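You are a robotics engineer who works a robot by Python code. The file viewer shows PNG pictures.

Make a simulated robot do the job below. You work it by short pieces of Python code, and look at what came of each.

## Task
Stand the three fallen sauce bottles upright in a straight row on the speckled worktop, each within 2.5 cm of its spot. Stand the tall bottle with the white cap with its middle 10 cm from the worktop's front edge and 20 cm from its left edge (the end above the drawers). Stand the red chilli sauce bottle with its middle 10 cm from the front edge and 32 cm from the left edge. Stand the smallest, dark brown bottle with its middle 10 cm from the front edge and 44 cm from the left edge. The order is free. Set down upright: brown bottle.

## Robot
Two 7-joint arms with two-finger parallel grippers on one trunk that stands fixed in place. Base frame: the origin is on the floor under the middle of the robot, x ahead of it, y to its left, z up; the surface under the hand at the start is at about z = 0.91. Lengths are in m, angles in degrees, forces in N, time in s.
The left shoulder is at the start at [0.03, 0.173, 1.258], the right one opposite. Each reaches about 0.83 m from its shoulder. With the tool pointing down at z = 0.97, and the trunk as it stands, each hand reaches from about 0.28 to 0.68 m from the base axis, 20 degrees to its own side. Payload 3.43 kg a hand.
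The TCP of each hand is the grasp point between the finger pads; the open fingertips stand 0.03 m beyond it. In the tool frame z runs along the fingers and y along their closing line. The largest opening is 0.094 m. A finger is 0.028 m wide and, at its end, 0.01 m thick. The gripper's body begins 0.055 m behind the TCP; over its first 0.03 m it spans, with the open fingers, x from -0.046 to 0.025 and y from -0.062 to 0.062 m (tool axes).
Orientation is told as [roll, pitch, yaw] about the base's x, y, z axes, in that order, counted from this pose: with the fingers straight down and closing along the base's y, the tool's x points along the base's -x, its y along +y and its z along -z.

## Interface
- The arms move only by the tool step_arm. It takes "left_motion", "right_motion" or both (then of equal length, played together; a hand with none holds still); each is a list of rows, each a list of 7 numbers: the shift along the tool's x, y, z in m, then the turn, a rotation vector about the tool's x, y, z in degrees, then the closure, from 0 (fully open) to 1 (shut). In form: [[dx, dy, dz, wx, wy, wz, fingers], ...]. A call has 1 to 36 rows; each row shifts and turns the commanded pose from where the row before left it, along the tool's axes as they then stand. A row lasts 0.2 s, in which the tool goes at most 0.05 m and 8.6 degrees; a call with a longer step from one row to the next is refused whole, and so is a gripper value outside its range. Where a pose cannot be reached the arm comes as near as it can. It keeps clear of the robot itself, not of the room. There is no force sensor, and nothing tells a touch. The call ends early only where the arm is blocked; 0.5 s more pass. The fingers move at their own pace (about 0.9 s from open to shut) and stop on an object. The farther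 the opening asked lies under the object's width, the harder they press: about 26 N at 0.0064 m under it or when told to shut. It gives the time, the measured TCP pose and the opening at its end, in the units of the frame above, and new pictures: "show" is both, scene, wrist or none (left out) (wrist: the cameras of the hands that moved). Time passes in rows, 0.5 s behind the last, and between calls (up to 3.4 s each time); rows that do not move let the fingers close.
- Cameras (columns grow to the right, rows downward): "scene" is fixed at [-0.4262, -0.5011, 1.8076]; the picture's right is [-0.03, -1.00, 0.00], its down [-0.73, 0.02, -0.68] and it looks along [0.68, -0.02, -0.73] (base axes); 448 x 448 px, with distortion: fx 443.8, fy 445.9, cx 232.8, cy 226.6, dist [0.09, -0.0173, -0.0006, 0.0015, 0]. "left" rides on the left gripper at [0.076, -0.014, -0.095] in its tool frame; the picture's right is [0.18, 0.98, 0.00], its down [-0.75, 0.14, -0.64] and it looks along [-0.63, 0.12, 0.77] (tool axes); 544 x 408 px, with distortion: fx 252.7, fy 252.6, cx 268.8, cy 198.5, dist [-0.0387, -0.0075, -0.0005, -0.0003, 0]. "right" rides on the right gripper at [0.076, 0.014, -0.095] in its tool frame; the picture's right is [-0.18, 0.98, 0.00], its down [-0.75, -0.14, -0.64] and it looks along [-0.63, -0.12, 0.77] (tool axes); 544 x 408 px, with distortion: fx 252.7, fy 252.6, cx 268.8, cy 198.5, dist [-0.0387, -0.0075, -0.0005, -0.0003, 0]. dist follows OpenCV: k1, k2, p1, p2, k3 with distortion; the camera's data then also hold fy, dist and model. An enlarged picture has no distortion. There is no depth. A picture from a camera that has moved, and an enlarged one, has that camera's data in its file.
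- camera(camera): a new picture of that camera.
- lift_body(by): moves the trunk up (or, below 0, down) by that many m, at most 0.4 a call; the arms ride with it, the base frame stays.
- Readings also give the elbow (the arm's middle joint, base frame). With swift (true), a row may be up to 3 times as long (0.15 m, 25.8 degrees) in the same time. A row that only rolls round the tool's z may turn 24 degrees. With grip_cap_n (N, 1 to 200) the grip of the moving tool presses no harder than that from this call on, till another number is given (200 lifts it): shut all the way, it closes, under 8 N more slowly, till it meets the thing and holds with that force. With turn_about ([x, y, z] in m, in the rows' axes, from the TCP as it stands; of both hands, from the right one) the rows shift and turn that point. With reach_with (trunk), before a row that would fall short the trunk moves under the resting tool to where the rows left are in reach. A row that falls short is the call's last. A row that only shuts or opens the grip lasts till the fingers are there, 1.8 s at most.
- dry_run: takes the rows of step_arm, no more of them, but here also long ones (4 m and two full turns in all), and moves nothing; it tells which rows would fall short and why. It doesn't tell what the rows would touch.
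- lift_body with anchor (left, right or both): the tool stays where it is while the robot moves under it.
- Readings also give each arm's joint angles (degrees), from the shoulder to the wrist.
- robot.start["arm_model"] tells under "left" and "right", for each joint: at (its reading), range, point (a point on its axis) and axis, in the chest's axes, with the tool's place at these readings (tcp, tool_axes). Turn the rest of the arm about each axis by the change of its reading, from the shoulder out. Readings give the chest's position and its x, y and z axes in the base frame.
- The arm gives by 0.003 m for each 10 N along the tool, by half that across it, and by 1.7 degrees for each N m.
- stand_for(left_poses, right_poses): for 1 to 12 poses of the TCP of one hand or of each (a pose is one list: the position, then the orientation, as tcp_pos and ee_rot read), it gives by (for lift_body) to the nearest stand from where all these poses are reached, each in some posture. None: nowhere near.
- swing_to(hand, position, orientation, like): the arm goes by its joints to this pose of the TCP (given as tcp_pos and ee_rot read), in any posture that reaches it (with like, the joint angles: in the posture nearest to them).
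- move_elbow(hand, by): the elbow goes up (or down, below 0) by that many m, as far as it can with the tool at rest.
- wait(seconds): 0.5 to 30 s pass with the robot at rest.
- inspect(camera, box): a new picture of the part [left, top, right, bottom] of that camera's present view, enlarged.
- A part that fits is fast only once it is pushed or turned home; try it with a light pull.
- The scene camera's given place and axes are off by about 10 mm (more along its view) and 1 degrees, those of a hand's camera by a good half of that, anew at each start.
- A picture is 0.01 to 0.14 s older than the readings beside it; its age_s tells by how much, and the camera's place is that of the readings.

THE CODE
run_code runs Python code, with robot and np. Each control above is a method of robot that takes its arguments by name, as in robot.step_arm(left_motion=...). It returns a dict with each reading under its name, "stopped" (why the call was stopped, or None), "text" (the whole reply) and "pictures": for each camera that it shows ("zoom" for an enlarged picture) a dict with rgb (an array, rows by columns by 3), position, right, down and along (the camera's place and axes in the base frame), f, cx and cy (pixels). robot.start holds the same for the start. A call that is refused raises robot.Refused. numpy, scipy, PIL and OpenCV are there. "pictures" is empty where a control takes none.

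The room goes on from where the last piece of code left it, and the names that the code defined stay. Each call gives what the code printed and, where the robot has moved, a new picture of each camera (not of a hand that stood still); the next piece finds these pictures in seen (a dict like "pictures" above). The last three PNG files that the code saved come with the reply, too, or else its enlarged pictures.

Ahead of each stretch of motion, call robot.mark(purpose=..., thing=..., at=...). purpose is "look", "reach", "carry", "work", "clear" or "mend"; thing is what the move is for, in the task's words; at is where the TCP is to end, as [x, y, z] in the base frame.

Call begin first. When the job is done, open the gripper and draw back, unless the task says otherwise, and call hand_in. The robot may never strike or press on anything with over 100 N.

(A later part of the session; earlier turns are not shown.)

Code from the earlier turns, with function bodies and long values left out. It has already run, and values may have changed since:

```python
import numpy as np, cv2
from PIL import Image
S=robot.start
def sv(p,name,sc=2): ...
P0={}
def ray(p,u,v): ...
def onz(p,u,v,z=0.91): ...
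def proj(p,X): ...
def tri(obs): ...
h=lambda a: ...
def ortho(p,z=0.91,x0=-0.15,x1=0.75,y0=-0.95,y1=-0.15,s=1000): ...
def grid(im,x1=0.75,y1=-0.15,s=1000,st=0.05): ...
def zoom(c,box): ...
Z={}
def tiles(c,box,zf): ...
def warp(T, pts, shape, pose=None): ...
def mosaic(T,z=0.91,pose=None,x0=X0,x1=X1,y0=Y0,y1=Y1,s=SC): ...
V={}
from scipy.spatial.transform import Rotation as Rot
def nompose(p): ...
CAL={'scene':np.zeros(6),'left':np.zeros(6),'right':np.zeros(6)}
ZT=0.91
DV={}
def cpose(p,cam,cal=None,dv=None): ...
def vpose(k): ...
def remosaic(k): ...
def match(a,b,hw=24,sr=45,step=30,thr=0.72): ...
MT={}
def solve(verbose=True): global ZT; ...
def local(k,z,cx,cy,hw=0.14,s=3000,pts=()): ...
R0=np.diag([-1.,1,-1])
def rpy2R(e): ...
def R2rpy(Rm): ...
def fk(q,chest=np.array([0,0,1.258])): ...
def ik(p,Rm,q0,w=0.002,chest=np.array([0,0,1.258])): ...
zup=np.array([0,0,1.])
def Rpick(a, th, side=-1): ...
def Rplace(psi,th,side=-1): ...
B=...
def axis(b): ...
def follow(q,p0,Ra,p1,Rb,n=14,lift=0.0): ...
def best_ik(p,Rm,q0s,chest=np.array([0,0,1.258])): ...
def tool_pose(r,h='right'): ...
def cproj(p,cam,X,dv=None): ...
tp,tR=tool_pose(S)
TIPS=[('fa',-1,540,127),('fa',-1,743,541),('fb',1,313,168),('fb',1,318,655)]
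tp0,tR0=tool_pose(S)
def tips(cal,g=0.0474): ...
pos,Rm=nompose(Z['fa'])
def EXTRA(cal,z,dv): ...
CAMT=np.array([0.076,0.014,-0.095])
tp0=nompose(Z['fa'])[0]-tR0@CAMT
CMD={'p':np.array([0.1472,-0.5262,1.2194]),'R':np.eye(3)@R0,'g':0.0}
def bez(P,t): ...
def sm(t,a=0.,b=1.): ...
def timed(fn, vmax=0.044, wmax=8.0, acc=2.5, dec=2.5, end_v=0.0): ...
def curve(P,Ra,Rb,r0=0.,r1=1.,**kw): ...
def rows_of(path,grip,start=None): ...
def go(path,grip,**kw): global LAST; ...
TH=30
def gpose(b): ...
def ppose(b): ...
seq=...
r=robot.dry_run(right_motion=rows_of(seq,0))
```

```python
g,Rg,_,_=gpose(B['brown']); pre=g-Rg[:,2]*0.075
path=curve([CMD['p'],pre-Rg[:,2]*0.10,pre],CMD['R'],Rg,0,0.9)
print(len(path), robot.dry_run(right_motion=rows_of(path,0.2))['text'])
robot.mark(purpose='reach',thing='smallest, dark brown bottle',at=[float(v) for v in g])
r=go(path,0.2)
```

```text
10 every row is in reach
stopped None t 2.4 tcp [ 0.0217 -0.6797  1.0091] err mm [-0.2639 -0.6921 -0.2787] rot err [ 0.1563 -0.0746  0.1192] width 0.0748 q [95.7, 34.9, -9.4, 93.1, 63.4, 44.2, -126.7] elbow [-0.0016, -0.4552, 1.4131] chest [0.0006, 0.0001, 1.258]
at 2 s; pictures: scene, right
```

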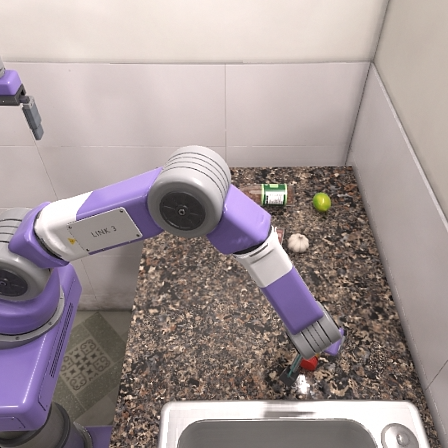

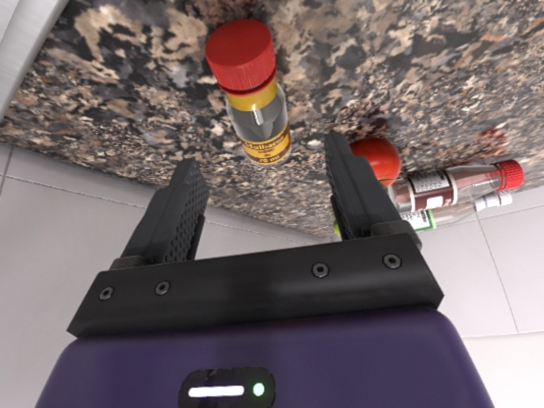

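```python
def addview(k,box=[0,0,544,250],zf=3,others=('s0','r0'),cam='right'):
    V[k]=dict(cam=cam,T=tiles(cam,box,zf)); remosaic(k)
    for it in range(2):
        for o in others:
            m=match(o,k,thr=0.65)
            if m is not None: MT[(o,k)]=m
        solve(verbose=(it==1))
        for kk in (k,)+tuple(others): remosaic(kk)
addview('r1')
print(tips(CAL), DV)
Image.fromarray(np.hstack([local(k,ZT+0.02,0.05,-0.70,0.08,4000,pts=[B['brown']['base'],B['brown']['cap']]) for k in ['s0','r0','r1']])).save('c.png')
```

```text
s0 r0 423 rms mm 0.09169679867465141
s0 l0 102 rms mm 0.05289940109314989
r0 l0 48 rms mm 0.10379490698503155
s0 r1 328 rms mm 0.09244116010392613
r0 r1 221 rms mm 0.10016084432763427
scene [ 2.6535  1.1822 -5.5495] [ 0.3402 -0.3729 -0.7492] sd [2.0108 1.6368 2.6523] [0.064  0.1277 0.1093]
left [-1.1745 -1.9854  0.6767] [ 0.1576 -0.499  -0.2107] sd [1.7164 2.1465 1.529 ] [0.1437 0.1598 0.1601]
right [ 3.6604  0.5842 -7.0671] [0.4969 0.0423 0.5356] sd [0.4796 1.0835 1.1841] [0.0809 0.1399 0.105 ]
ZT 0.9092928338604281 0.0013749133733040873
[[ 0.0132 -0.0474  0.0293]
 [-0.0139 -0.0474  0.0296]
 [ 0.0132  0.0474  0.0294]
 [-0.0144  0.0474  0.0294]] {'r0': array([-0.0001,  0.0002,  0.0002,  0.0002, -0.001 , -0.0004]), 'l0': array([-0.    , -0.    ,  0.    ,  0.0001, -0.0004, -0.0002]), 'r1': array([ 0.    , -0.0001, -0.0003,  0.0001,  0.0008,  0.0008])}
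at 2 s; pictures: c.png
```

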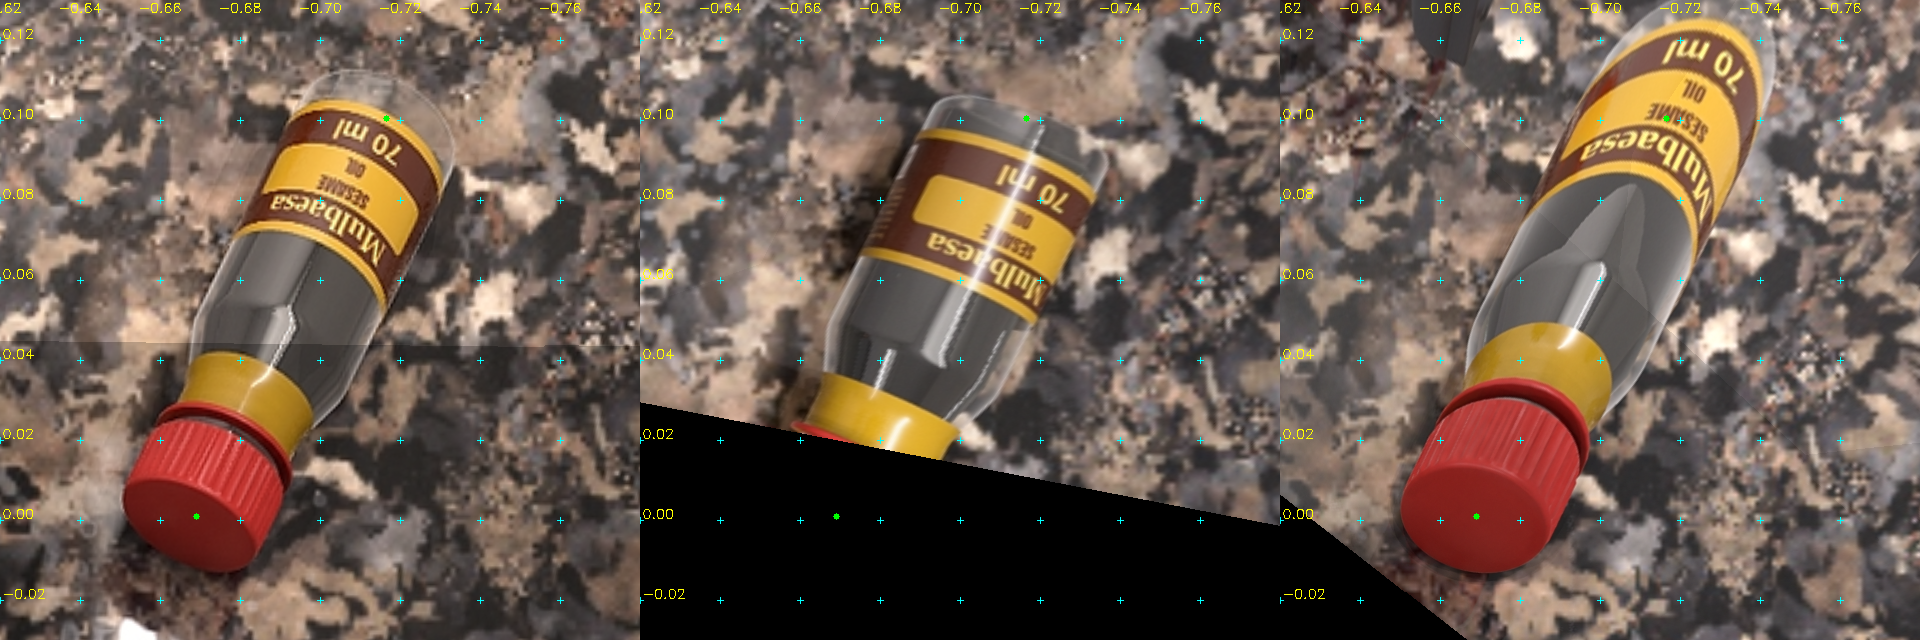

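```python
def look_at(T,pose,X,f=2400,n=640):
    # virtual pinhole view centred on X, from the tiles
    pos,Rm=pose; z=X-pos; dist=np.linalg.norm(z); z=z/dist
    x=Rm[:,0]-z*(Rm[:,0]@z); x/=np.linalg.norm(x); y=np.cross(z,x); F=f*dist
    u,v=np.meshgrid(np.arange(n)-n/2,np.arange(n)-n/2)
    pts=pos+z+np.outer(u.ravel()/F,x)+np.outer(v.ravel()/F,y)
    im,_=warp(T,pts,(n,n),pose)
    def pr(P):
        c=np.atleast_2d(P)-pos; return np.c_[F*(c@x)/(c@z)+n/2,F*(c@y)/(c@z)+n/2]
    return im.copy(),pr
def rings(im,pr,base,a,prof,col=(0,255,0)):
    e1=np.cross(a,[0.3,0.5,0.81]); e1/=np.linalg.norm(e1); e2=np.cross(a,e1); t=np.linspace(0,2*np.pi,48,endpoint=False)
    for s,r in prof:
        for u,v in pr(base+a*s+r*(np.outer(np.cos(t),e1)+np.outer(np.sin(t),e2))): cv2.circle(im,(int(round(u)),int(round(v))),1,col,-1)
    return im
def show_lying(b,keys,name,f=4500,n=640):
    a=axis(b); base=np.r_[b['base'],ZT+b['r']]; L=np.linalg.norm(b['cap']-b['base']); ims=[]
    for k in keys:
        im,pr=look_at(V[k]['T'],vpose(k),base+a*L/2,f,n)
        ims.append(rings(im,pr,base,a,[(0,b['r']-0.003),(0.003,b['r']),(b['cyl'],b['r']),(L,b['rc'])]))
    Image.fromarray(np.hstack(ims)).save(name)
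B['brown'].update(base=np.array([0.098,-0.715]),cap=np.array([-0.001,-0.6685]),rc=0.0175,cyl=0.06,r=0.0205)
show_lying(B['brown'],['s0','r0','r1'],'c.png')
```

```text
at 2 s; pictures: c.png
```

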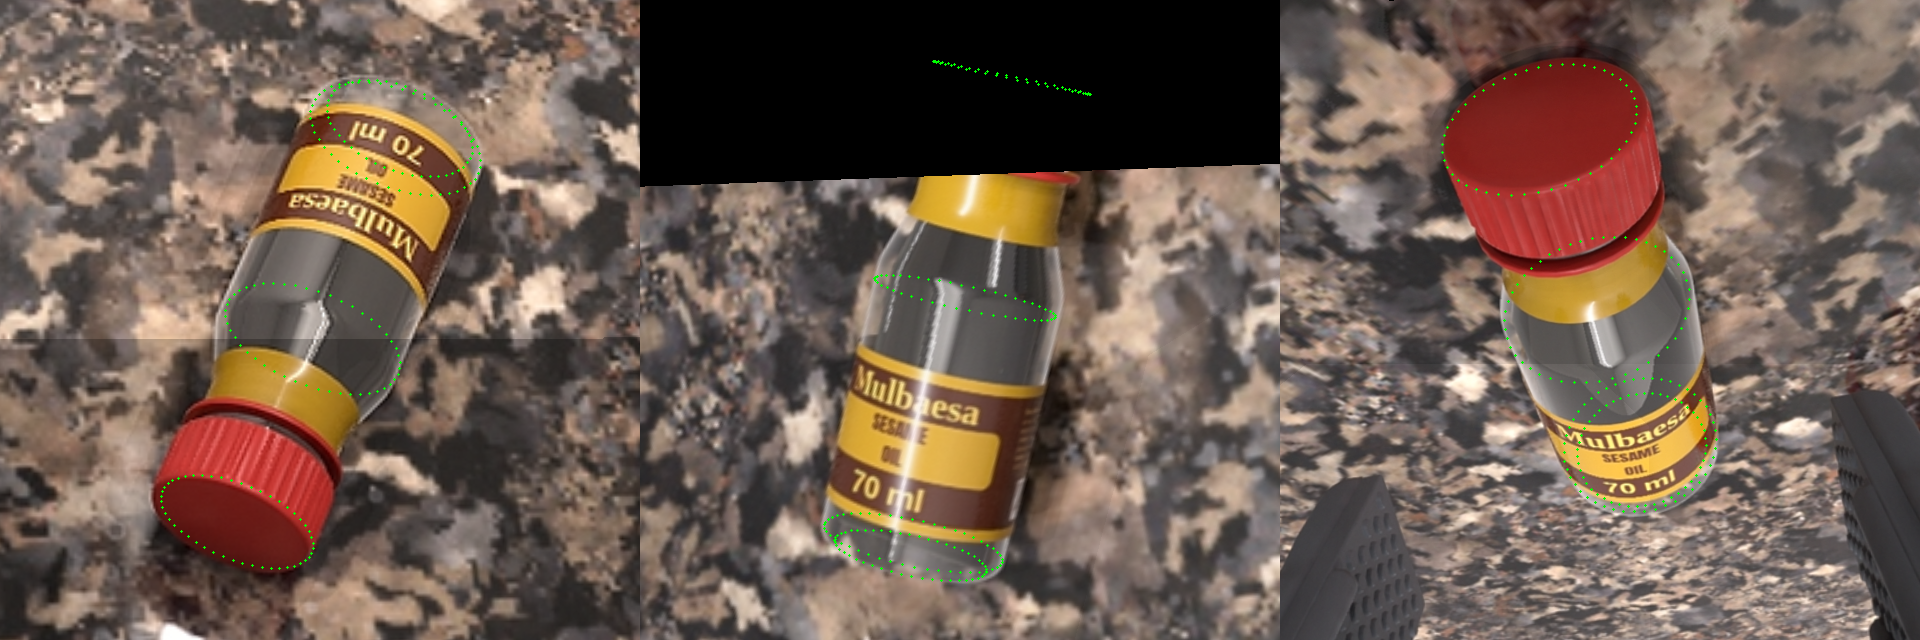

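```python
B['brown'].update(r=0.0211,cap=np.array([-0.001,-0.668]),base=np.array([0.098,-0.7148]),h=0.037)
g,Rg,off,s=gpose(B['brown']); print(g,off,s)
path=curve([CMD['p'],g],CMD['R'],Rg,vmax=0.03,acc=1.5,dec=2.5)
n=len(path); path=path+[path[-1]]
robot.mark(purpose='reach',thing='smallest, dark brown bottle',at=[float(v) for v in g])
r=go(path,[0.2]*n+[1.0])
```

```text
[ 0.0535 -0.6938  0.9463] 0.015899999999999997 0.04917986928011505
stopped None t 5.2 tcp [ 0.0538 -0.6949  0.9463] err mm [ 0.2622 -1.1185  0.0072] rot err [ 0.1917 -0.2017 -0.0484] width 0.0415 q [93.7, 44.6, -6.5, 86.5, 66.9, 39.0, -127.8] elbow [0.012, -0.4786, 1.3625] chest [0.0006, 0.0002, 1.258]
at 5 s; pictures: scene, right
```

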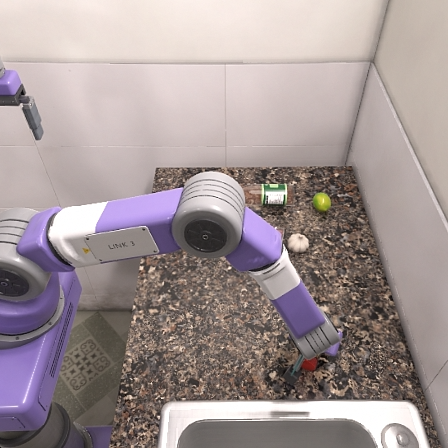

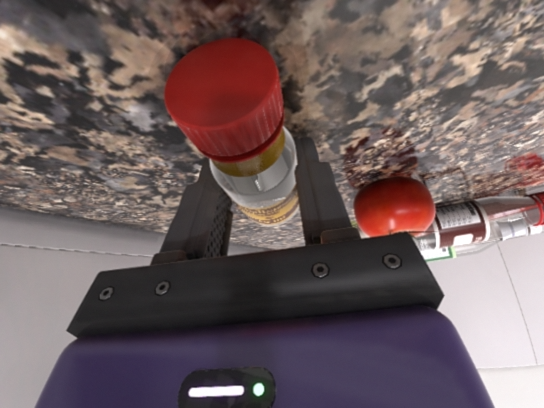

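```python
def edges():
    M,_=mosaic(V['s0']['T'],ZT,vpose('s0'),0.15,0.72,-0.45,-0.24,2000); g=cv2.cvtColor(M,cv2.COLOR_RGB2GRAY).astype(float)
    out=[]
    for x in (0.235,0.355,0.475,0.6):
        r=int((0.72-x)*2000); prof=g[r-60:r+60].std(0); d=np.diff(prof)[40:140]; out.append(-0.24-(d.argmax()+40.5)/2000)
    prof=g[:,120:400].std(1); d=np.diff(prof)[40:160]
    return np.array(out),0.72-(d.argmax()+40.5)/2000
ey,ex=edges(); print(ey,ex)
for nm,d,i in(('white',.20,2),('red',.32,1),('brown',.44,0)): B[nm]['spot']=np.array([ex-d,ey[i]-0.10]); print(nm,B[nm]['spot'])
H0=zoom('right',[150,20,390,260])
def boxpts(x,y,z,n=5): return np.array([[a,b,c] for a in np.linspace(*x,n) for b in np.linspace(*y,n+2) for c in np.linspace(*z,n)])
def handpts(w):
    t=np.linspace(0,2*np.pi,12,endpoint=False)
    P=[boxpts((-.046,.025),(-.064,.064),(-.085,-.055)),boxpts((-.046,.035),(-.055,.055),(-.135,-.085)),boxpts((.062,.10),(-.005,.033),(-.125,-.085),3),
       boxpts((-.014,.014),(w/2,w/2+.012),(-.055,.03),3),boxpts((-.014,.014),(-w/2-.012,-w/2),(-.055,.03),3)]
    P+=[np.c_[.05*np.cos(t),.05*np.sin(t),0*t+z] for z in(-.15,-.18,-.21,-.24)]
    return np.vstack(P)
def heldpts(b):
    _,_,off,s=gpose(b); t=np.radians(TH); a=np.array([np.cos(t),0,-np.sin(t)]); up=np.array([-np.sin(t),0,-np.cos(t)])
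    base=-a*s-up*off; L=np.linalg.norm(b['cap']-b['base']); u=np.linspace(0,2*np.pi,16,endpoint=False)
    return np.vstack([base+a*ss+b['r']*(np.outer(np.cos(u),up)+np.outer(np.sin(u),[0,1,0])) for ss in np.linspace(0,L,6)]),base,a
def segd(P,a,b):
    d=b-a; t=np.clip((P-a)@d/max(d@d,1e-9),0,1); return np.linalg.norm(P-a-np.outer(t,d),axis=1)
OBS={'tomato':(np.array([0.195,-0.652,0.94]),)*2+(0.037,),'garlic':(np.array([0.33,-0.69,0.93]),)*2+(0.03,),'lime':(np.array([0.485,-0.775,0.935]),)*2+(0.032,)}
def obstacles(skip):
    O=dict(OBS)
    for nm,b in B.items():
        if nm==skip: continue
        L=np.linalg.norm(b['cap']-b['base'])
        O[nm]=(np.r_[b['spot'],ZT],np.r_[b['spot'],ZT+L-0.01],b['r']) if b.get('up') else (np.r_[b['base'],ZT+b['r']],np.r_[b['cap'],ZT+b['r']],b['r'])
    return O
def clearance(path,w,held=None,skip=None):
    P=handpts(w); Hp=heldpts(B[held])[0] if held else None; O=obstacles(held or skip); m={k:9 for k in O}; zt=[];zb=[]
    for p,Rm in path:
        W=p+P@Rm.T; zt.append(W[:,2].min()-ZT)
        if held: Wb=p+Hp@Rm.T; zb.append(Wb[:,2].min()-ZT); W=np.vstack([W,Wb])
        for k,(a,b,r) in O.items(): m[k]=min(m[k],segd(W,a,b).min()-r)
    print(len(path),'rows; clear',{k:round(float(v),3) for k,v in m.items()},'\n hand over top',np.round(zt,3),'\n bottle over top',np.round(zb,3))
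p,Rp=ppose(B['brown']); pre=p+zup*0.012; g=CMD['p']
path=curve([g,g+zup*0.13,pre+zup*0.11,pre],CMD['R'],Rp,0.08,0.88)
clearance(path,0.042,'brown'); print(robot.dry_run(right_motion=rows_of(path,1))['text'])
sv(H0,'h0.png',1)
```

```text
[-0.2787 -0.2787 -0.2787 -0.2787] 0.67125
white [ 0.4713 -0.3788]
red [ 0.3513 -0.3788]
brown [ 0.2313 -0.3788]
16 rows; clear {'tomato': 0.042, 'garlic': 0.148, 'lime': 0.224, 'white': 0.114, 'red': 0.044} 
 hand over top [0.012 0.036 0.063 0.079 0.09  0.099 0.102 0.104 0.104 0.103 0.1   0.095
 0.086 0.065 0.042 0.034] 
 bottle over top [0.008 0.032 0.053 0.064 0.07  0.074 0.077 0.078 0.078 0.077 0.075 0.07
 0.062 0.043 0.02  0.012]
every row is in reach
at 5 s; pictures: scene, h0.png
```

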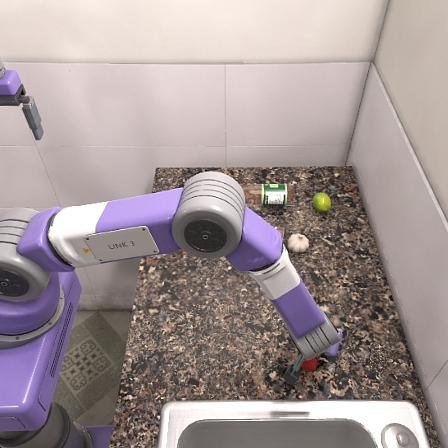

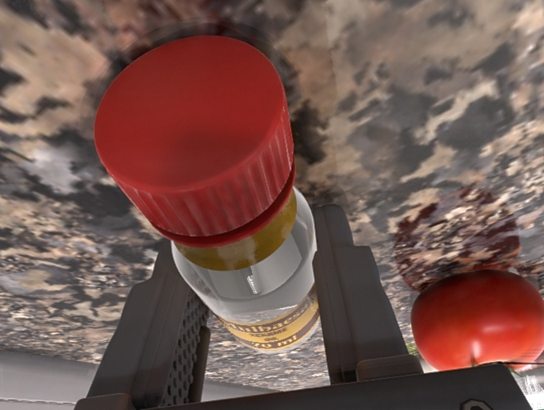

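```python
robot.mark(purpose='carry',thing='smallest, dark brown bottle',at=[float(v) for v in p])
r=go(path,1.0)
H1=zoom('right',[150,20,390,260])
def true_tool(pz):
    pos,Rc=nompose(pz); Rt=Rc@nompose(V['r0']['T'][0])[1].T@tR0
    return pos-Rt@CAMT,Rt
def show_held(nm,name='c.png',f=3500,extra=None):
    b=B[nm]; zr=zoom('right',[150,20,390,260]); tp,Rt=true_tool(zr); _,base,a=heldpts(b); base=tp+Rt@base; a=Rt@a; L=np.linalg.norm(b['cap']-b['base'])
    print('tcp by cam',tp,'base',base,'gap',base[2]-ZT,'axis',a)
    c=proj(P0['scene'],base+a*L/2)[0]; hw=40 if nm=='brown' else 56
    zs=zoom('scene',[c[0]-hw,c[1]-hw,c[0]+hw,c[1]+hw]); prof=[(0,b['r']-0.003),(0.003,b['r']),(b['cyl'],b['r']),(L,b['rc'])]
    im,pr=look_at([zs],cpose(zs,'scene'),base+a*L/2,f,800); raw=im.copy(); rings(im,pr,base,a,prof)
    im2=np.asarray(zr['rgb']).astype(np.uint8).copy(); rings(im2,lambda P:cproj(zr,'right',P),base,a,prof[2:])
    im2=cv2.resize(im2,(int(im2.shape[1]*800/im2.shape[0]),800))
    Image.fromarray(np.hstack([raw,im,im2])).save(name)
show_held('brown',f=6000)
Image.fromarray(np.hstack([H0['rgb'],H1['rgb']]).astype(np.uint8)).save('h.png')
```

```text
stopped None t 8.9 tcp [ 0.2422 -0.3892  0.969 ] err mm [-0.293   0.793  -1.4727] rot err [-0.0708 -0.0706 -0.1   ] width 0.0415 q [25.3, 64.1, -38.6, 82.2, 15.6, 87.9, -13.8] elbow [0.2917, -0.3513, 1.3137] chest [-0.0003, -0.0001, 1.2563]
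tcp by cam [ 0.2432 -0.39    0.9706] base [ 0.232  -0.3787  0.9214] gap 0.012156947858540712 axis [-0.0002  0.0012  1.    ]
at 9 s; pictures: scene, right, h.png
```

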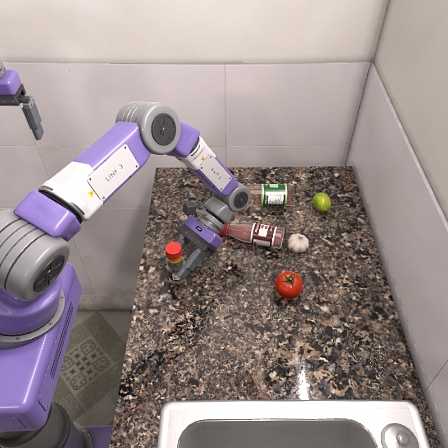

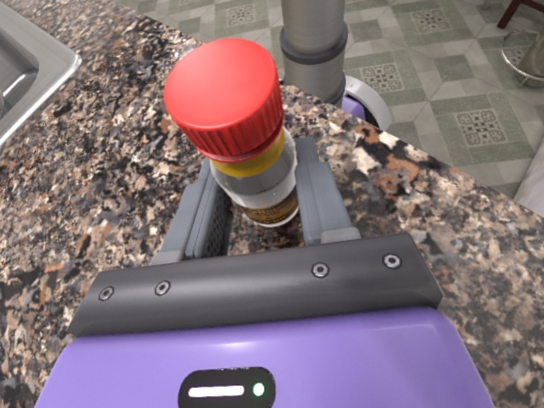

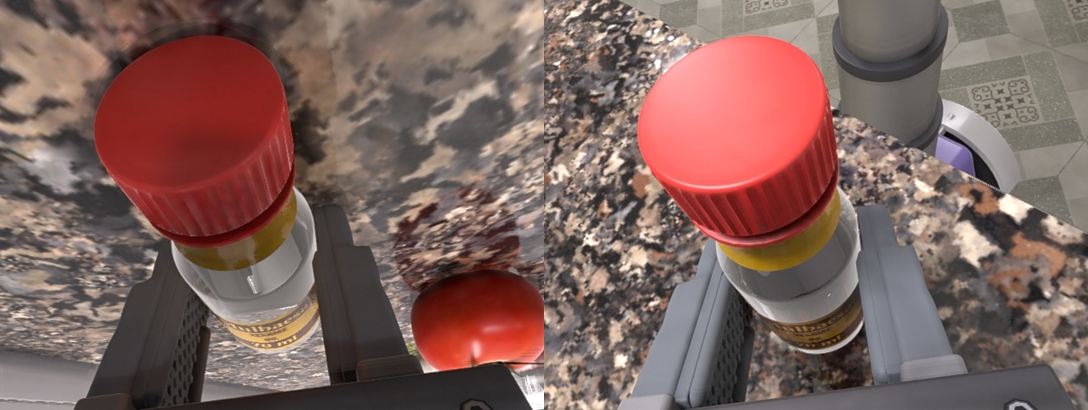

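```python
addview('r2',box=[0,0,544,408])
show_held('brown',f=6000)
ey,ex=edges(); print(ey,ex)
Image.open('c.png').resize((2000,int(800*2000/Image.open('c.png').width))).save('c2.png')
```

```text
s0 r0 423 rms mm 0.09205353940070082
s0 l0 102 rms mm 0.05115942622506235
r0 l0 48 rms mm 0.10249860227130743
s0 r1 328 rms mm 0.09253136667385706
r0 r1 221 rms mm 0.10031655798653195
s0 r2 137 rms mm 0.07824782022453057
r0 r2 46 rms mm 0.1204999743685156
scene [ 1.8689  1.586  -4.9976] [ 0.3386 -0.3166 -0.6865] sd [1.2032 1.0581 1.9741] [0.0471 0.0722 0.0712]
left [-2.0054 -2.4481  0.1936] [ 0.1642 -0.5577 -0.1484] sd [1.2445 1.7139 1.2694] [0.1364 0.1403 0.1384]
right [ 3.7561  0.5981 -7.9232] [ 0.4837 -0.0246  0.5549] sd [0.3261 0.5592 0.7018] [0.061  0.0738 0.0835]
ZT 0.9102365771306812 0.0006649260996027004
tcp by cam [ 0.2432 -0.39    0.9706] base [ 0.232  -0.3787  0.9214] gap 0.011213204588287673 axis [-0.0002  0.0012  1.    ]
[-0.2797 -0.2797 -0.2797 -0.2797] 0.66975
at 9 s; pictures: c2.png
```

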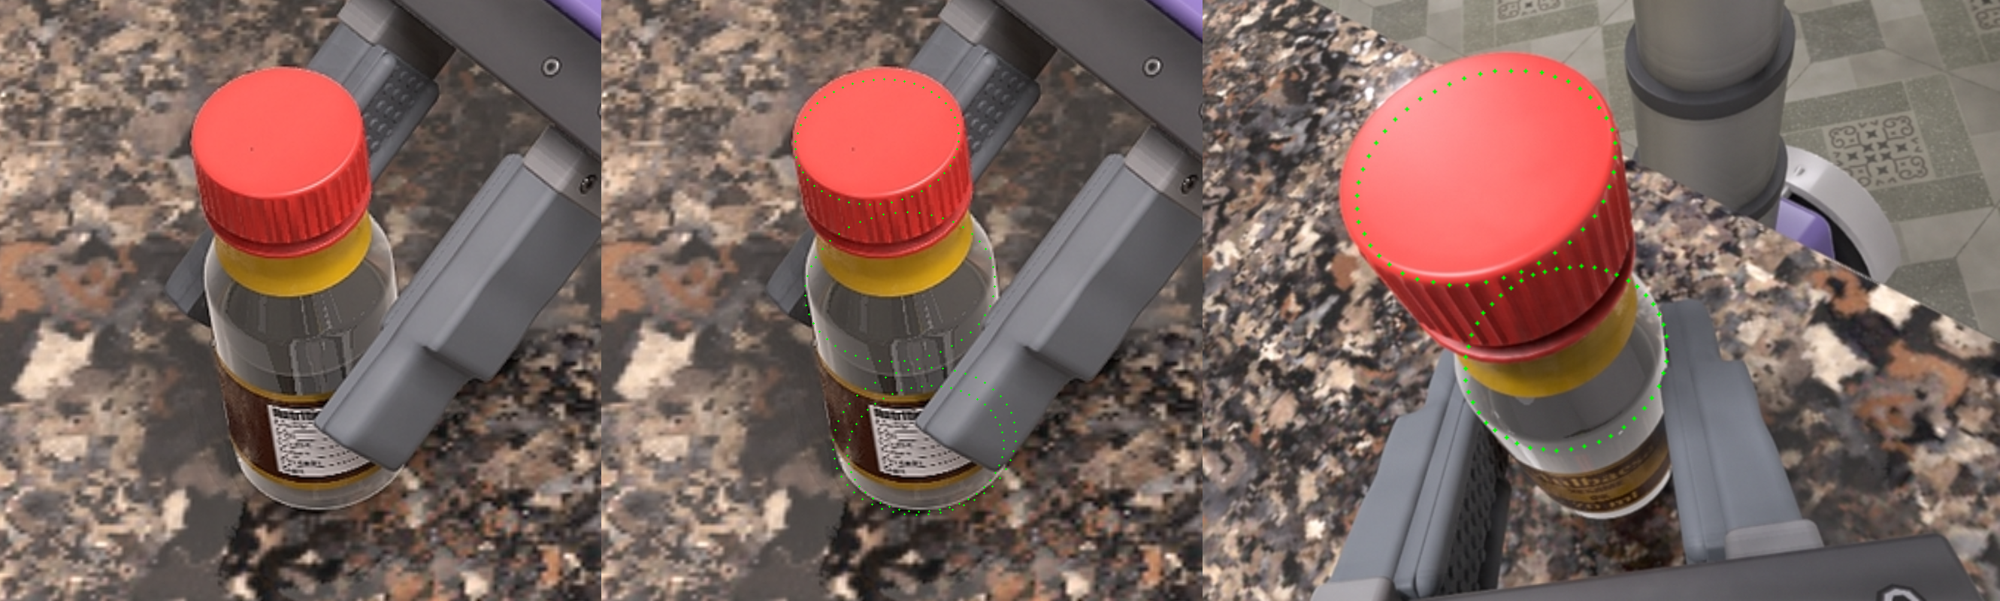

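```python
for nm,d in(('white',.20),('red',.32),('brown',.44)): B[nm]['spot']=np.array([0.670-d,-0.380])
p=CMD['p']+np.array([-0.002,-0.001,-0.0130]); p0=CMD['p']; Rp=CMD['R']
path=[(p0+(p-p0)*t,Rp) for t in(0.45,0.8,1.0)]
robot.mark(purpose='carry',thing='smallest, dark brown bottle',at=[float(v) for v in p])
r=go(path,1.0)
show_held('brown',f=6000)
Image.open('c.png').resize((2000,int(800*2000/Image.open('c.png').width))).save('c2.png')
```

```text
stopped None t 9.7 tcp [ 0.2398 -0.3906  0.9568] err mm [-0.693   0.393  -0.6727] rot err [-0.0708 -0.0706 -0.1   ] width 0.0415 q [26.5, 65.9, -38.1, 80.7, 15.8, 87.4, -14.0] elbow [0.2932, -0.3553, 1.3041] chest [-0.0006, -0.0002, 1.2563]
tcp by cam [ 0.2398 -0.3911  0.9579] base [ 0.2284 -0.3799  0.9088] gap -0.0014679083650855906 axis [0.0037 0.0008 1.    ]
at 10 s; pictures: scene, right, c2.png
```

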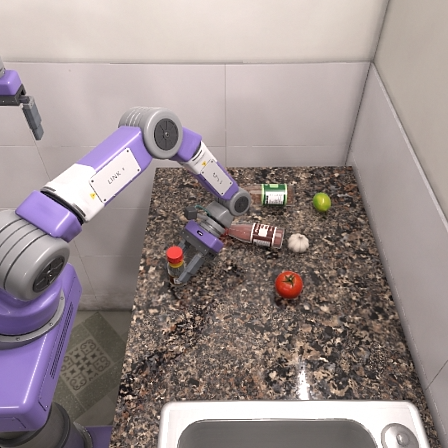

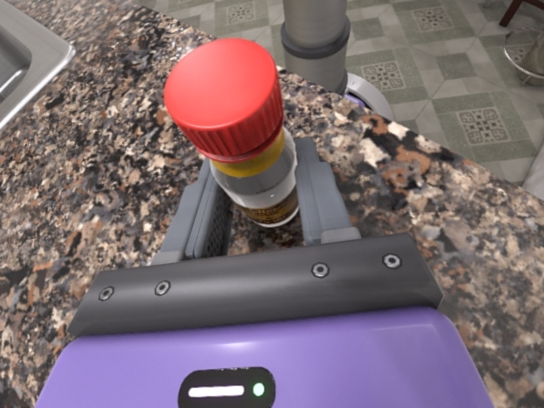

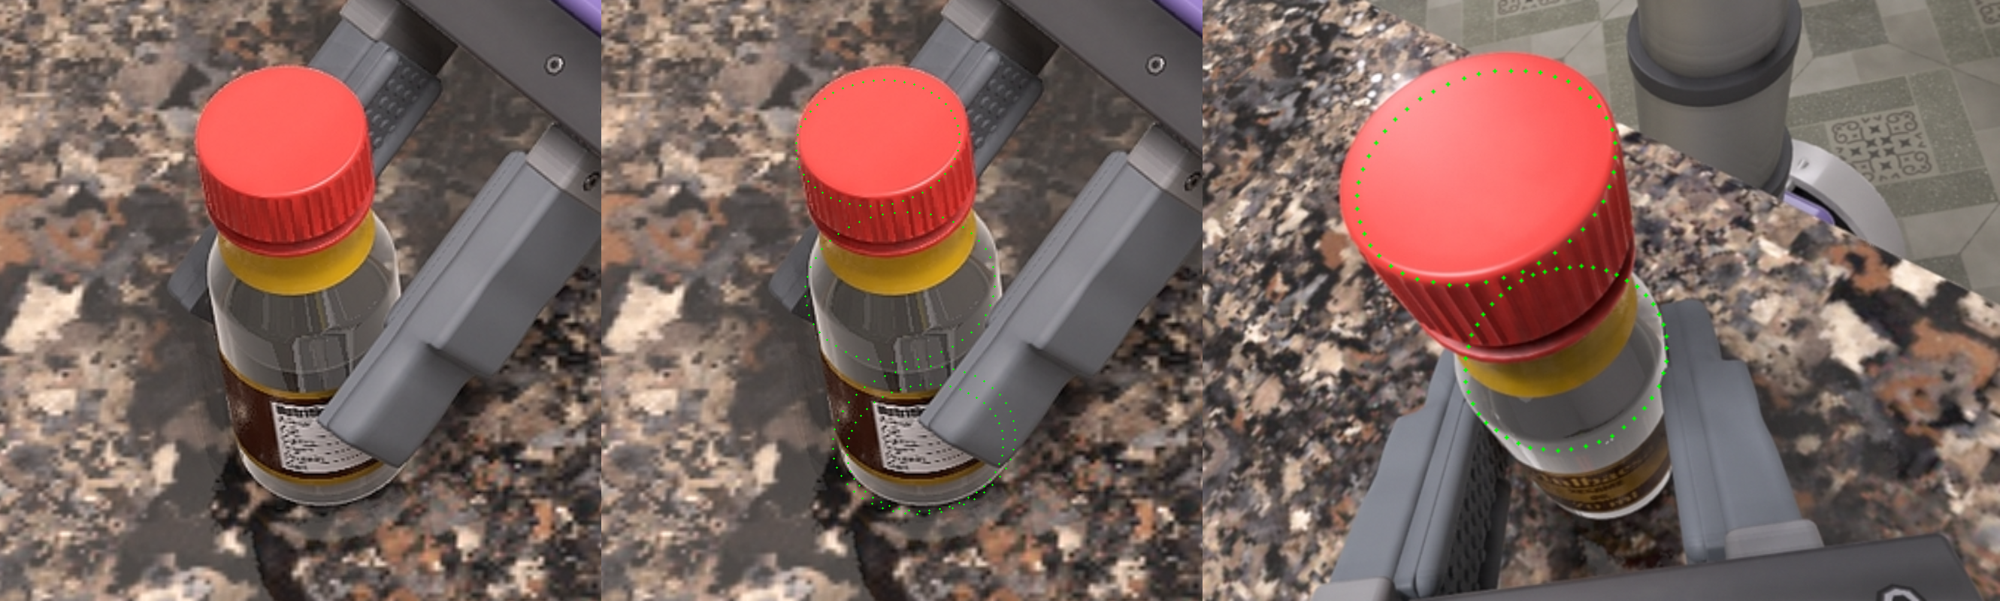

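```python
V['s1']=dict(cam='scene',T=tiles('scene',[190,150,340,300],5)); remosaic('s1')
B['white'].update(base=np.array([0.510,-0.6935]),cap=np.array([0.5115,-0.472]),rc=0.016,cyl=0.132,r=0.0315)
B['red'].update(base=np.array([0.347,-0.6475]),cap=np.array([0.390,-0.481]),rc=0.0205,cyl=0.098,r=0.0265)
show_lying(B['white'],['s1','r0','l0'],'a.png',f=2500)
show_lying(B['red'],['s0','r0','r1'],'b.png',f=3200)
```

```text
at 10 s; pictures: a.png, b.png
```

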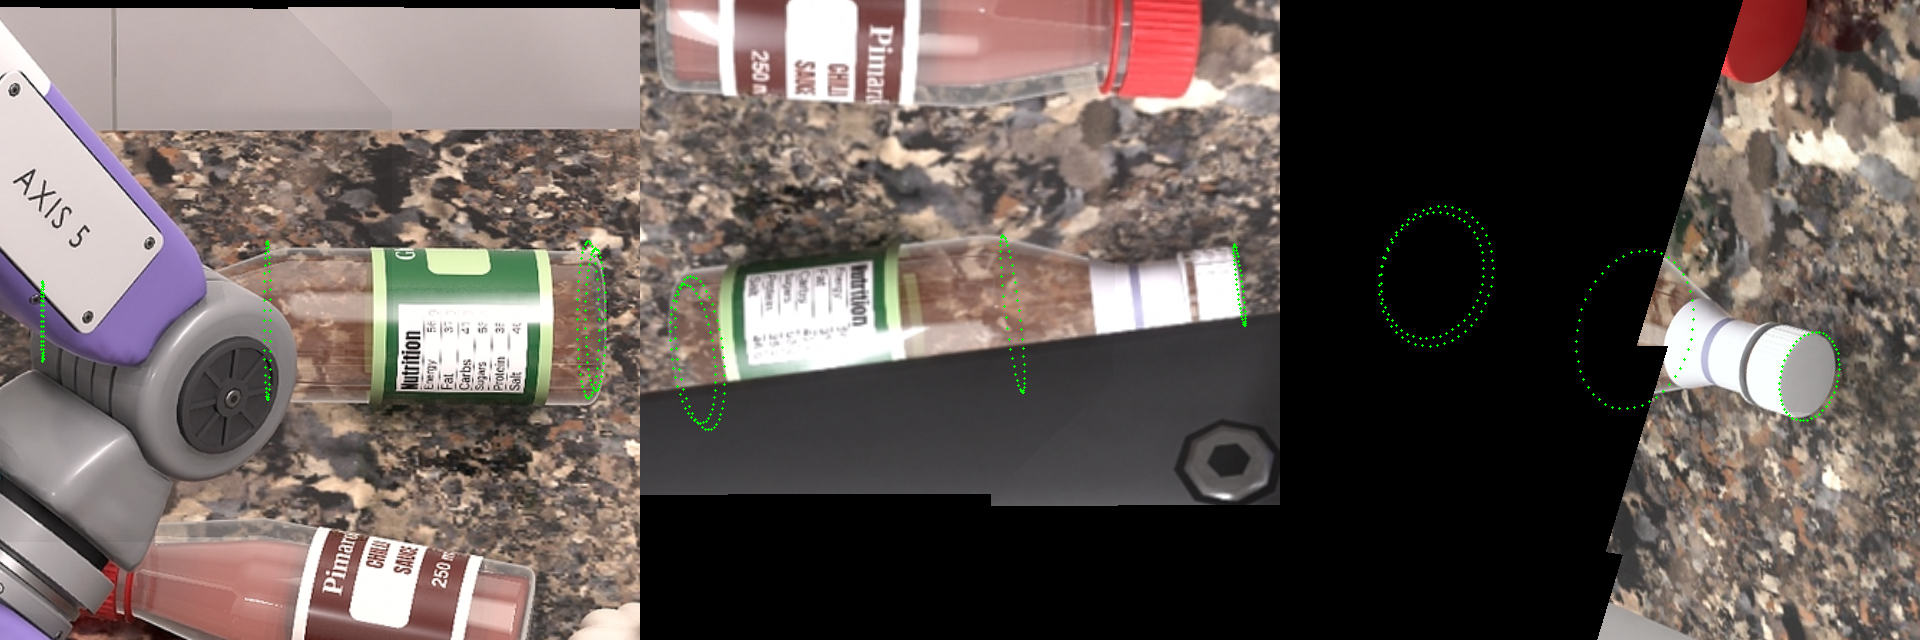

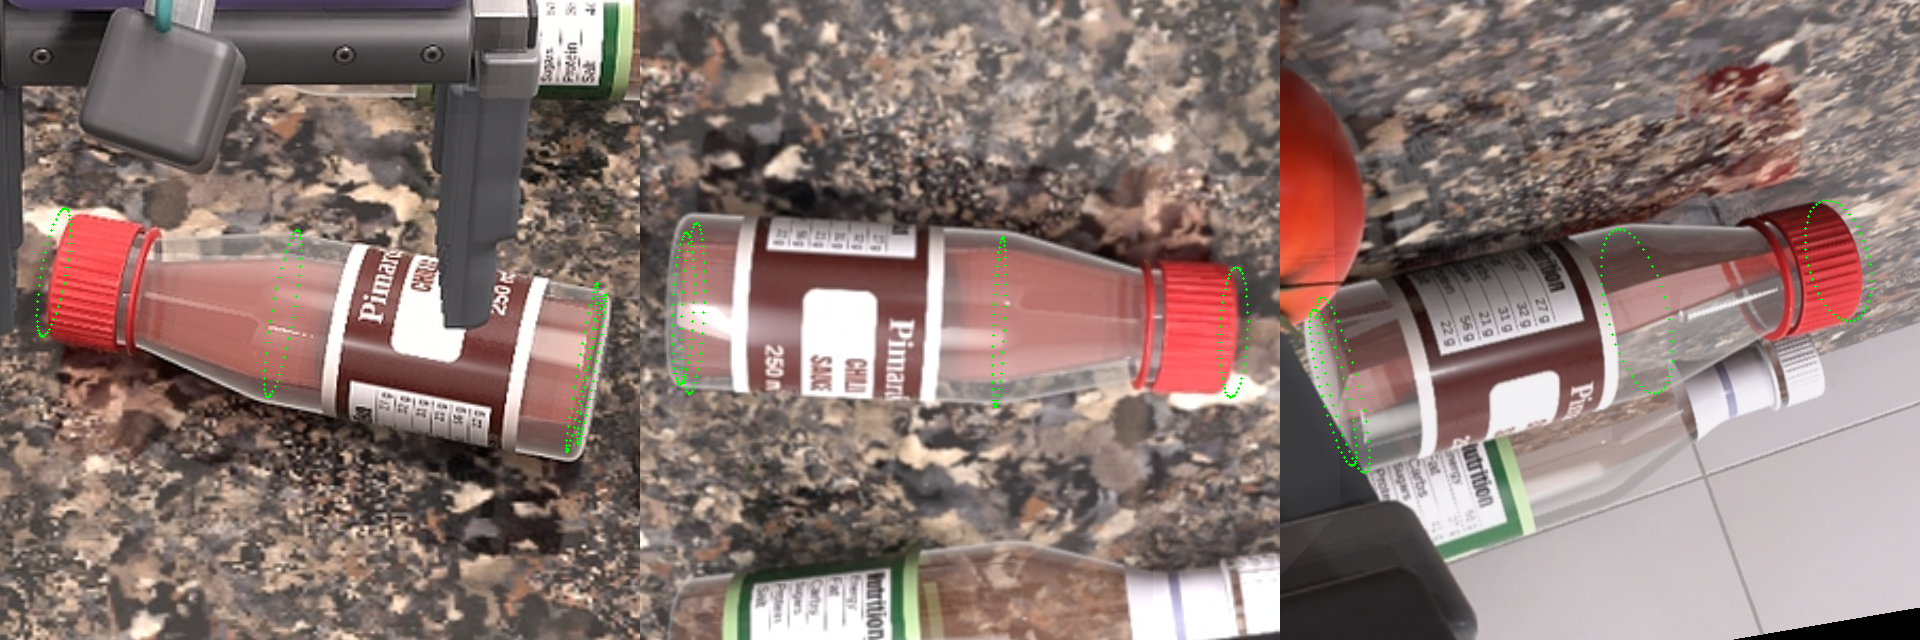

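```python
B['white'].update(base=np.array([0.5065,-0.6935]),cap=np.array([0.5112,-0.472]),rc=0.0155,cyl=0.128,r=0.031)
B['red'].update(base=np.array([0.3435,-0.6483]),cap=np.array([0.3868,-0.4828]),rc=0.0205,cyl=0.098,r=0.027)
show_lying(B['white'],['s1','r0','l0'],'a.png',f=2500)
show_lying(B['red'],['s0','r0','r1'],'b.png',f=3200)
B['brown']['up']=True
def onward(nm,p0,Rp,back=0.05,backb=0.10,pre_d=0.075,lift=0.12,r0=0.1,r1=0.92):
    g,Rg,_,_=gpose(B[nm]); pre=g-Rg[:,2]*pre_d
    p1=p0-Rp[:,2]*back
    first=[(p0-Rp[:,2]*back*t,Rp) for t in(0.2,0.55,1.0)]
    second=curve([p1,p1-Rp[:,2]*backb,pre-Rg[:,2]*lift,pre],Rp,Rg,r0,r1,acc=0)
    return first,second
p0=CMD['p']-zup*0.0012
first,second=onward('white',p0,CMD['R'],lift=0.08,backb=0.08,r0=0.05)
clearance(first,0.075);clearance(second,0.094)
print(robot.dry_run(right_motion=rows_of([(p0,CMD['R'])]+first+second,0))['text'])
print(np.array([p for p,_ in first+second]))
```

```text
3 rows; clear {'tomato': 0.122, 'garlic': 0.123, 'lime': 0.195, 'white': 0.091, 'red': 0.028, 'brown': 0.016} 
 hand over top [0.024 0.033 0.044] 
 bottle over top []
15 rows; clear {'tomato': 0.126, 'garlic': 0.127, 'lime': 0.165, 'white': 0.031, 'red': 0.029, 'brown': 0.048} 
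 hand over top [0.056 0.063 0.068 0.072 0.077 0.082 0.087 0.091 0.096 0.097 0.097 0.096
 0.091 0.079 0.072] 
 bottle over top []
every row is in reach
[[ 0.2466 -0.3971  0.9613]
 [ 0.2573 -0.4078  0.97  ]
 [ 0.2711 -0.4216  0.9813]
 [ 0.2953 -0.44    0.997 ]
 [ 0.3158 -0.4518  1.0073]
 [ 0.3351 -0.4617  1.0157]
 [ 0.3537 -0.4706  1.0228]
 [ 0.3718 -0.4789  1.029 ]
 [ 0.3895 -0.4869  1.0343]
 [ 0.4068 -0.4947  1.0387]
 [ 0.4238 -0.5024  1.0423]
 [ 0.4404 -0.5102  1.0448]
 [ 0.4567 -0.5182  1.046 ]
 [ 0.4724 -0.5267  1.0456]
 [ 0.4876 -0.5361  1.0428]
 [ 0.5015 -0.5475  1.0351]
 [ 0.5086 -0.5584  1.0222]
 [ 0.5093 -0.5628  1.0152]]
at 10 s; pictures: scene, a.png, b.png
```

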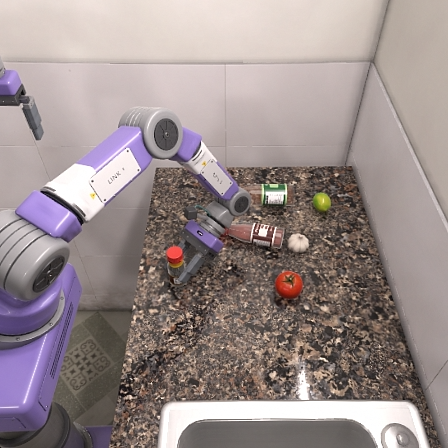

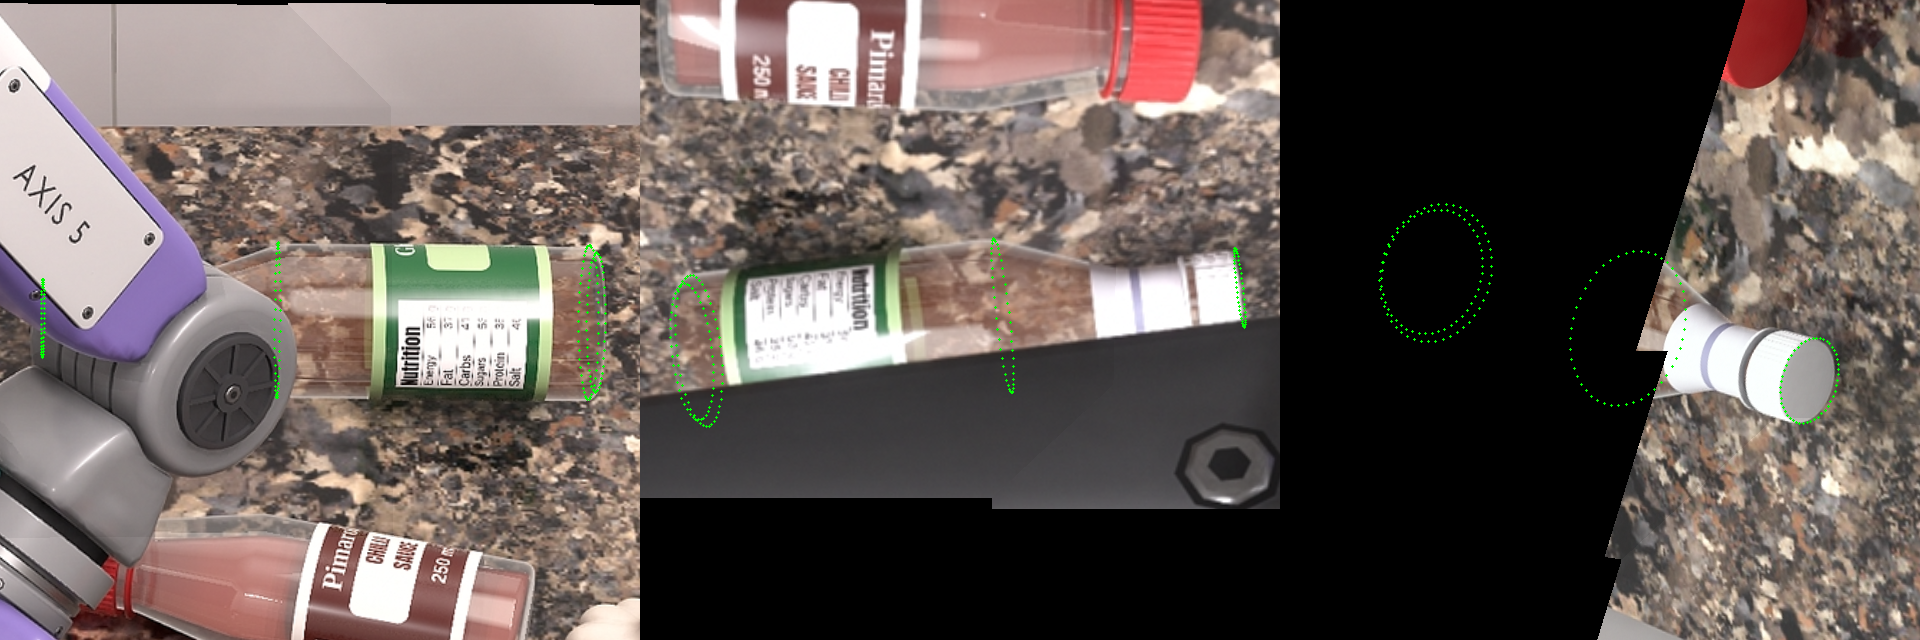

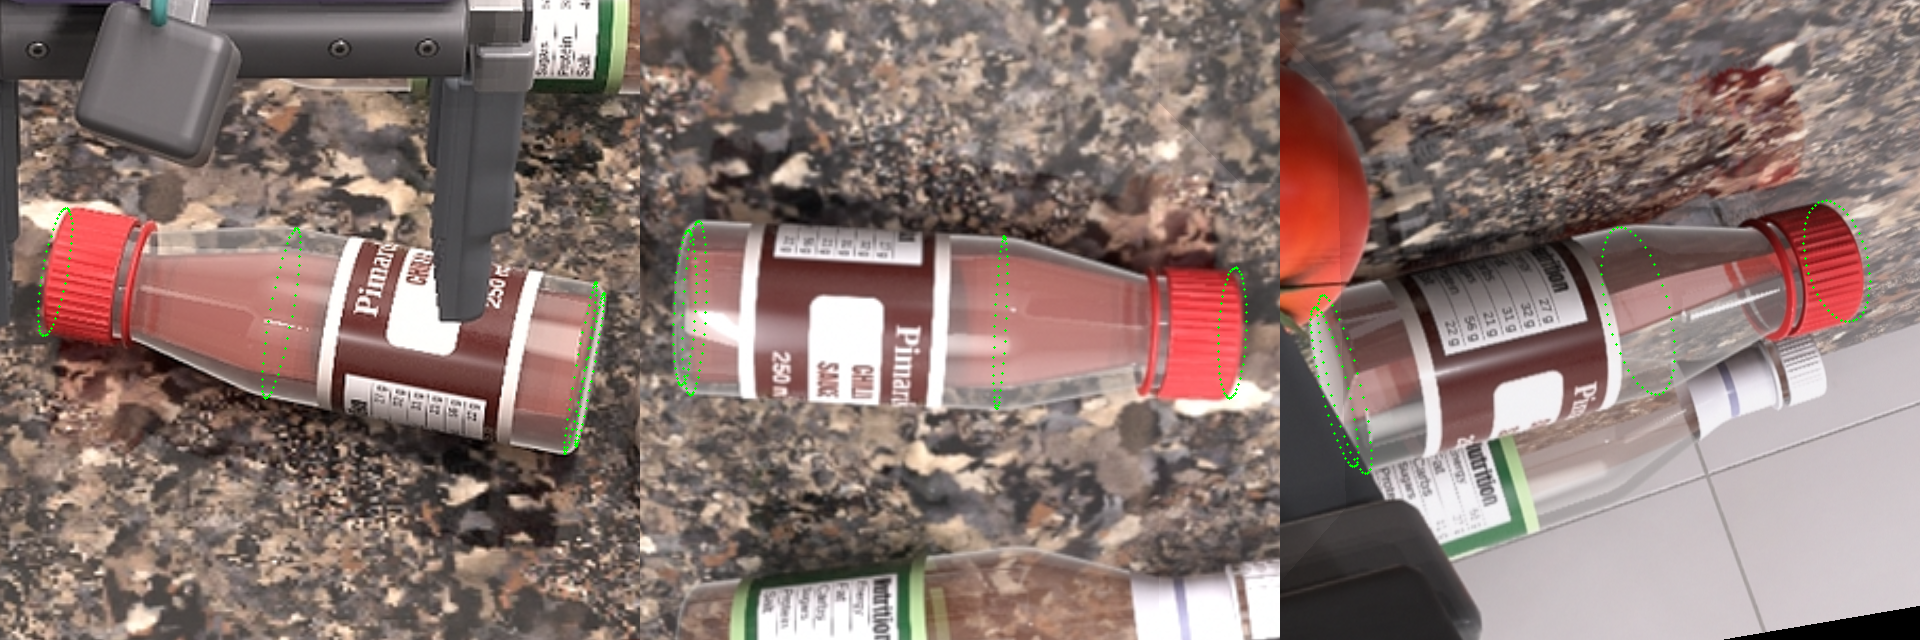

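```python
Rp=CMD['R']; p0=CMD['p']-zup*0.0012
first=[(p0-Rp[:,2]*0.055*t,Rp) for t in(0.25,0.65,1.0)]
robot.mark(purpose='clear',thing='smallest, dark brown bottle',at=[float(v) for v in first[-1][0]])
r=go([(p0,Rp),(p0,Rp)]+first,[1,0,0,0,0])
def reach_path(nm,backb=0.08,lift=0.09,pre_d=0.075,r0=0.05,r1=0.92):
    g,Rg,_,_=gpose(B[nm]); pre=g-Rg[:,2]*pre_d; p1,Rp=CMD['p'],CMD['R']
    return curve([p1,p1-Rp[:,2]*backb,pre-Rg[:,2]*lift,pre],Rp,Rg,r0,r1,acc=1.5),g
if r['stopped'] is None and r['right_width']>0.085:
    path,g=reach_path('white'); clearance(path,0.094)
    robot.mark(purpose='reach',thing='tall bottle with the white cap',at=[float(v) for v in g])
    r=go(path,0.0)
```

```text
stopped None t 11.7 tcp [ 0.2744 -0.4258  0.9831] err mm [ 0.2265 -1.1265 -0.6727] rot err [-0.  -0.  -0.4] width 0.0941 q [28.9, 66.9, -38.1, 67.4, 15.0, 98.5, -12.1] elbow [0.2901, -0.365, 1.2931] chest [-0.0006, -0.0002, 1.2562]
15 rows; clear {'tomato': 0.123, 'garlic': 0.12, 'lime': 0.165, 'white': 0.031, 'red': 0.028, 'brown': 0.042} 
 hand over top [0.053 0.062 0.068 0.074 0.079 0.084 0.089 0.095 0.1   0.101 0.102 0.1
 0.093 0.079 0.072] 
 bottle over top []
stopped None t 15.2 tcp [ 0.5075 -0.5611  1.0149] err mm [-1.7726  1.7333 -0.2885] rot err [-0.1041 -0.1707 -0.1843] width 0.0941 q [3.1, 72.4, -66.4, 64.3, 25.0, 38.1, 53.0] elbow [0.3402, -0.2497, 1.3215] chest [-0.0006, 0.0006, 1.2575]
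at 15 s; pictures: scene, right
```

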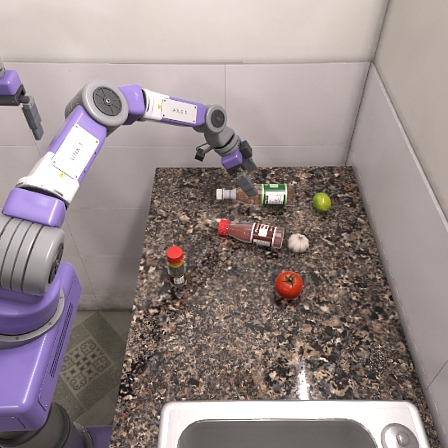

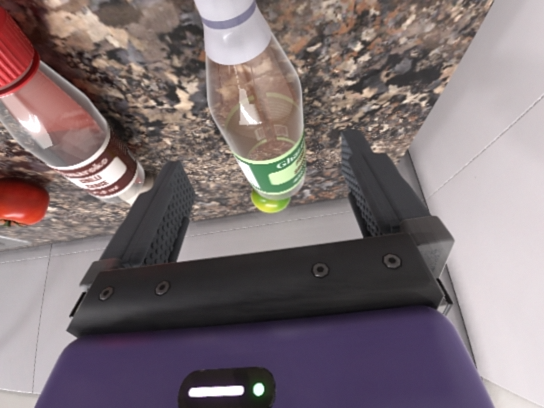

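```python
addview('r3')
V['s2']=dict(cam='scene',T=tiles('scene',[140,100,310,300],5)); remosaic('s2')
show_lying(B['white'],['s2','r3'],'a.png',f=3000,n=800)
tp,Rt=true_tool(V['r3']['T'][0]); print(tp,CMD['p'])
zs=zoom('scene',[180,125,270,215]); im=cv2.resize(np.asarray(zs['rgb']).astype(np.uint8),None,fx=2,fy=2)
for u,v in cproj(zs,'scene',tp+handpts(0.094)@Rt.T)*2: cv2.circle(im,(int(u),int(v)),1,(0,255,0),-1)
Image.fromarray(im).save('b.png')
g,Rg,off,s=gpose(B['white']); clearance([(g,Rg)],0.094)
p,Rp=ppose(B['white']); pre=p+zup*0.012
path=curve([g,g+zup*0.13,pre+zup*0.08,pre],Rg,Rp,0.08,0.88)
clearance(path,0.062,'white'); print(robot.dry_run(right_motion=rows_of([(g,Rg)]+path+[(p,Rp),(p-Rp[:,2]*0.06,Rp)],0))['text'])
```

```text
s0 r0 423 rms mm 0.0950312089274646
s0 l0 102 rms mm 0.05125792916987412
r0 l0 48 rms mm 0.10351321942176271
s0 r1 328 rms mm 0.09557894080478863
r0 r1 221 rms mm 0.10061089283889933
s0 r2 137 rms mm 0.07677365964446481
r0 r2 46 rms mm 0.12054066128146368
s0 r3 170 rms mm 0.10013939947886814
r0 r3 104 rms mm 0.11416129881733952
scene [ 2.1517  1.9095 -5.0668] [ 0.3557 -0.3381 -0.6966] sd [1.0445 0.861  1.4652] [0.0349 0.0545 0.0493]
left [-1.8033 -2.2673  0.0188] [ 0.162  -0.529  -0.1519] sd [1.1708 1.4847 1.1657] [0.1328 0.1316 0.1297]
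right [ 3.7308  0.5354 -7.8081] [ 0.462  -0.001   0.5336] sd [0.3116 0.4754 0.5032] [0.0515 0.0662 0.062 ]
ZT 0.9100699580897562 0.000553150057894544
[ 0.5092 -0.561   1.0153] [ 0.5093 -0.5628  1.0152]
1 rows; clear {'tomato': 0.218, 'garlic': 0.105, 'lime': 0.119, 'white': 0.002, 'red': 0.06, 'brown': 0.238} 
 hand over top [0.007] 
 bottle over top []
16 rows; clear {'tomato': 0.192, 'garlic': 0.117, 'lime': 0.051, 'red': 0.043, 'brown': 0.133} 
 hand over top [0.015 0.04  0.066 0.083 0.095 0.105 0.11  0.114 0.116 0.118 0.119 0.118
 0.114 0.105 0.086 0.078] 
 bottle over top [0.008 0.032 0.048 0.054 0.057 0.058 0.057 0.056 0.055 0.054 0.052 0.05
 0.047 0.039 0.02  0.012]
every row is in reach
at 15 s; pictures: scene, a.png, b.png
```

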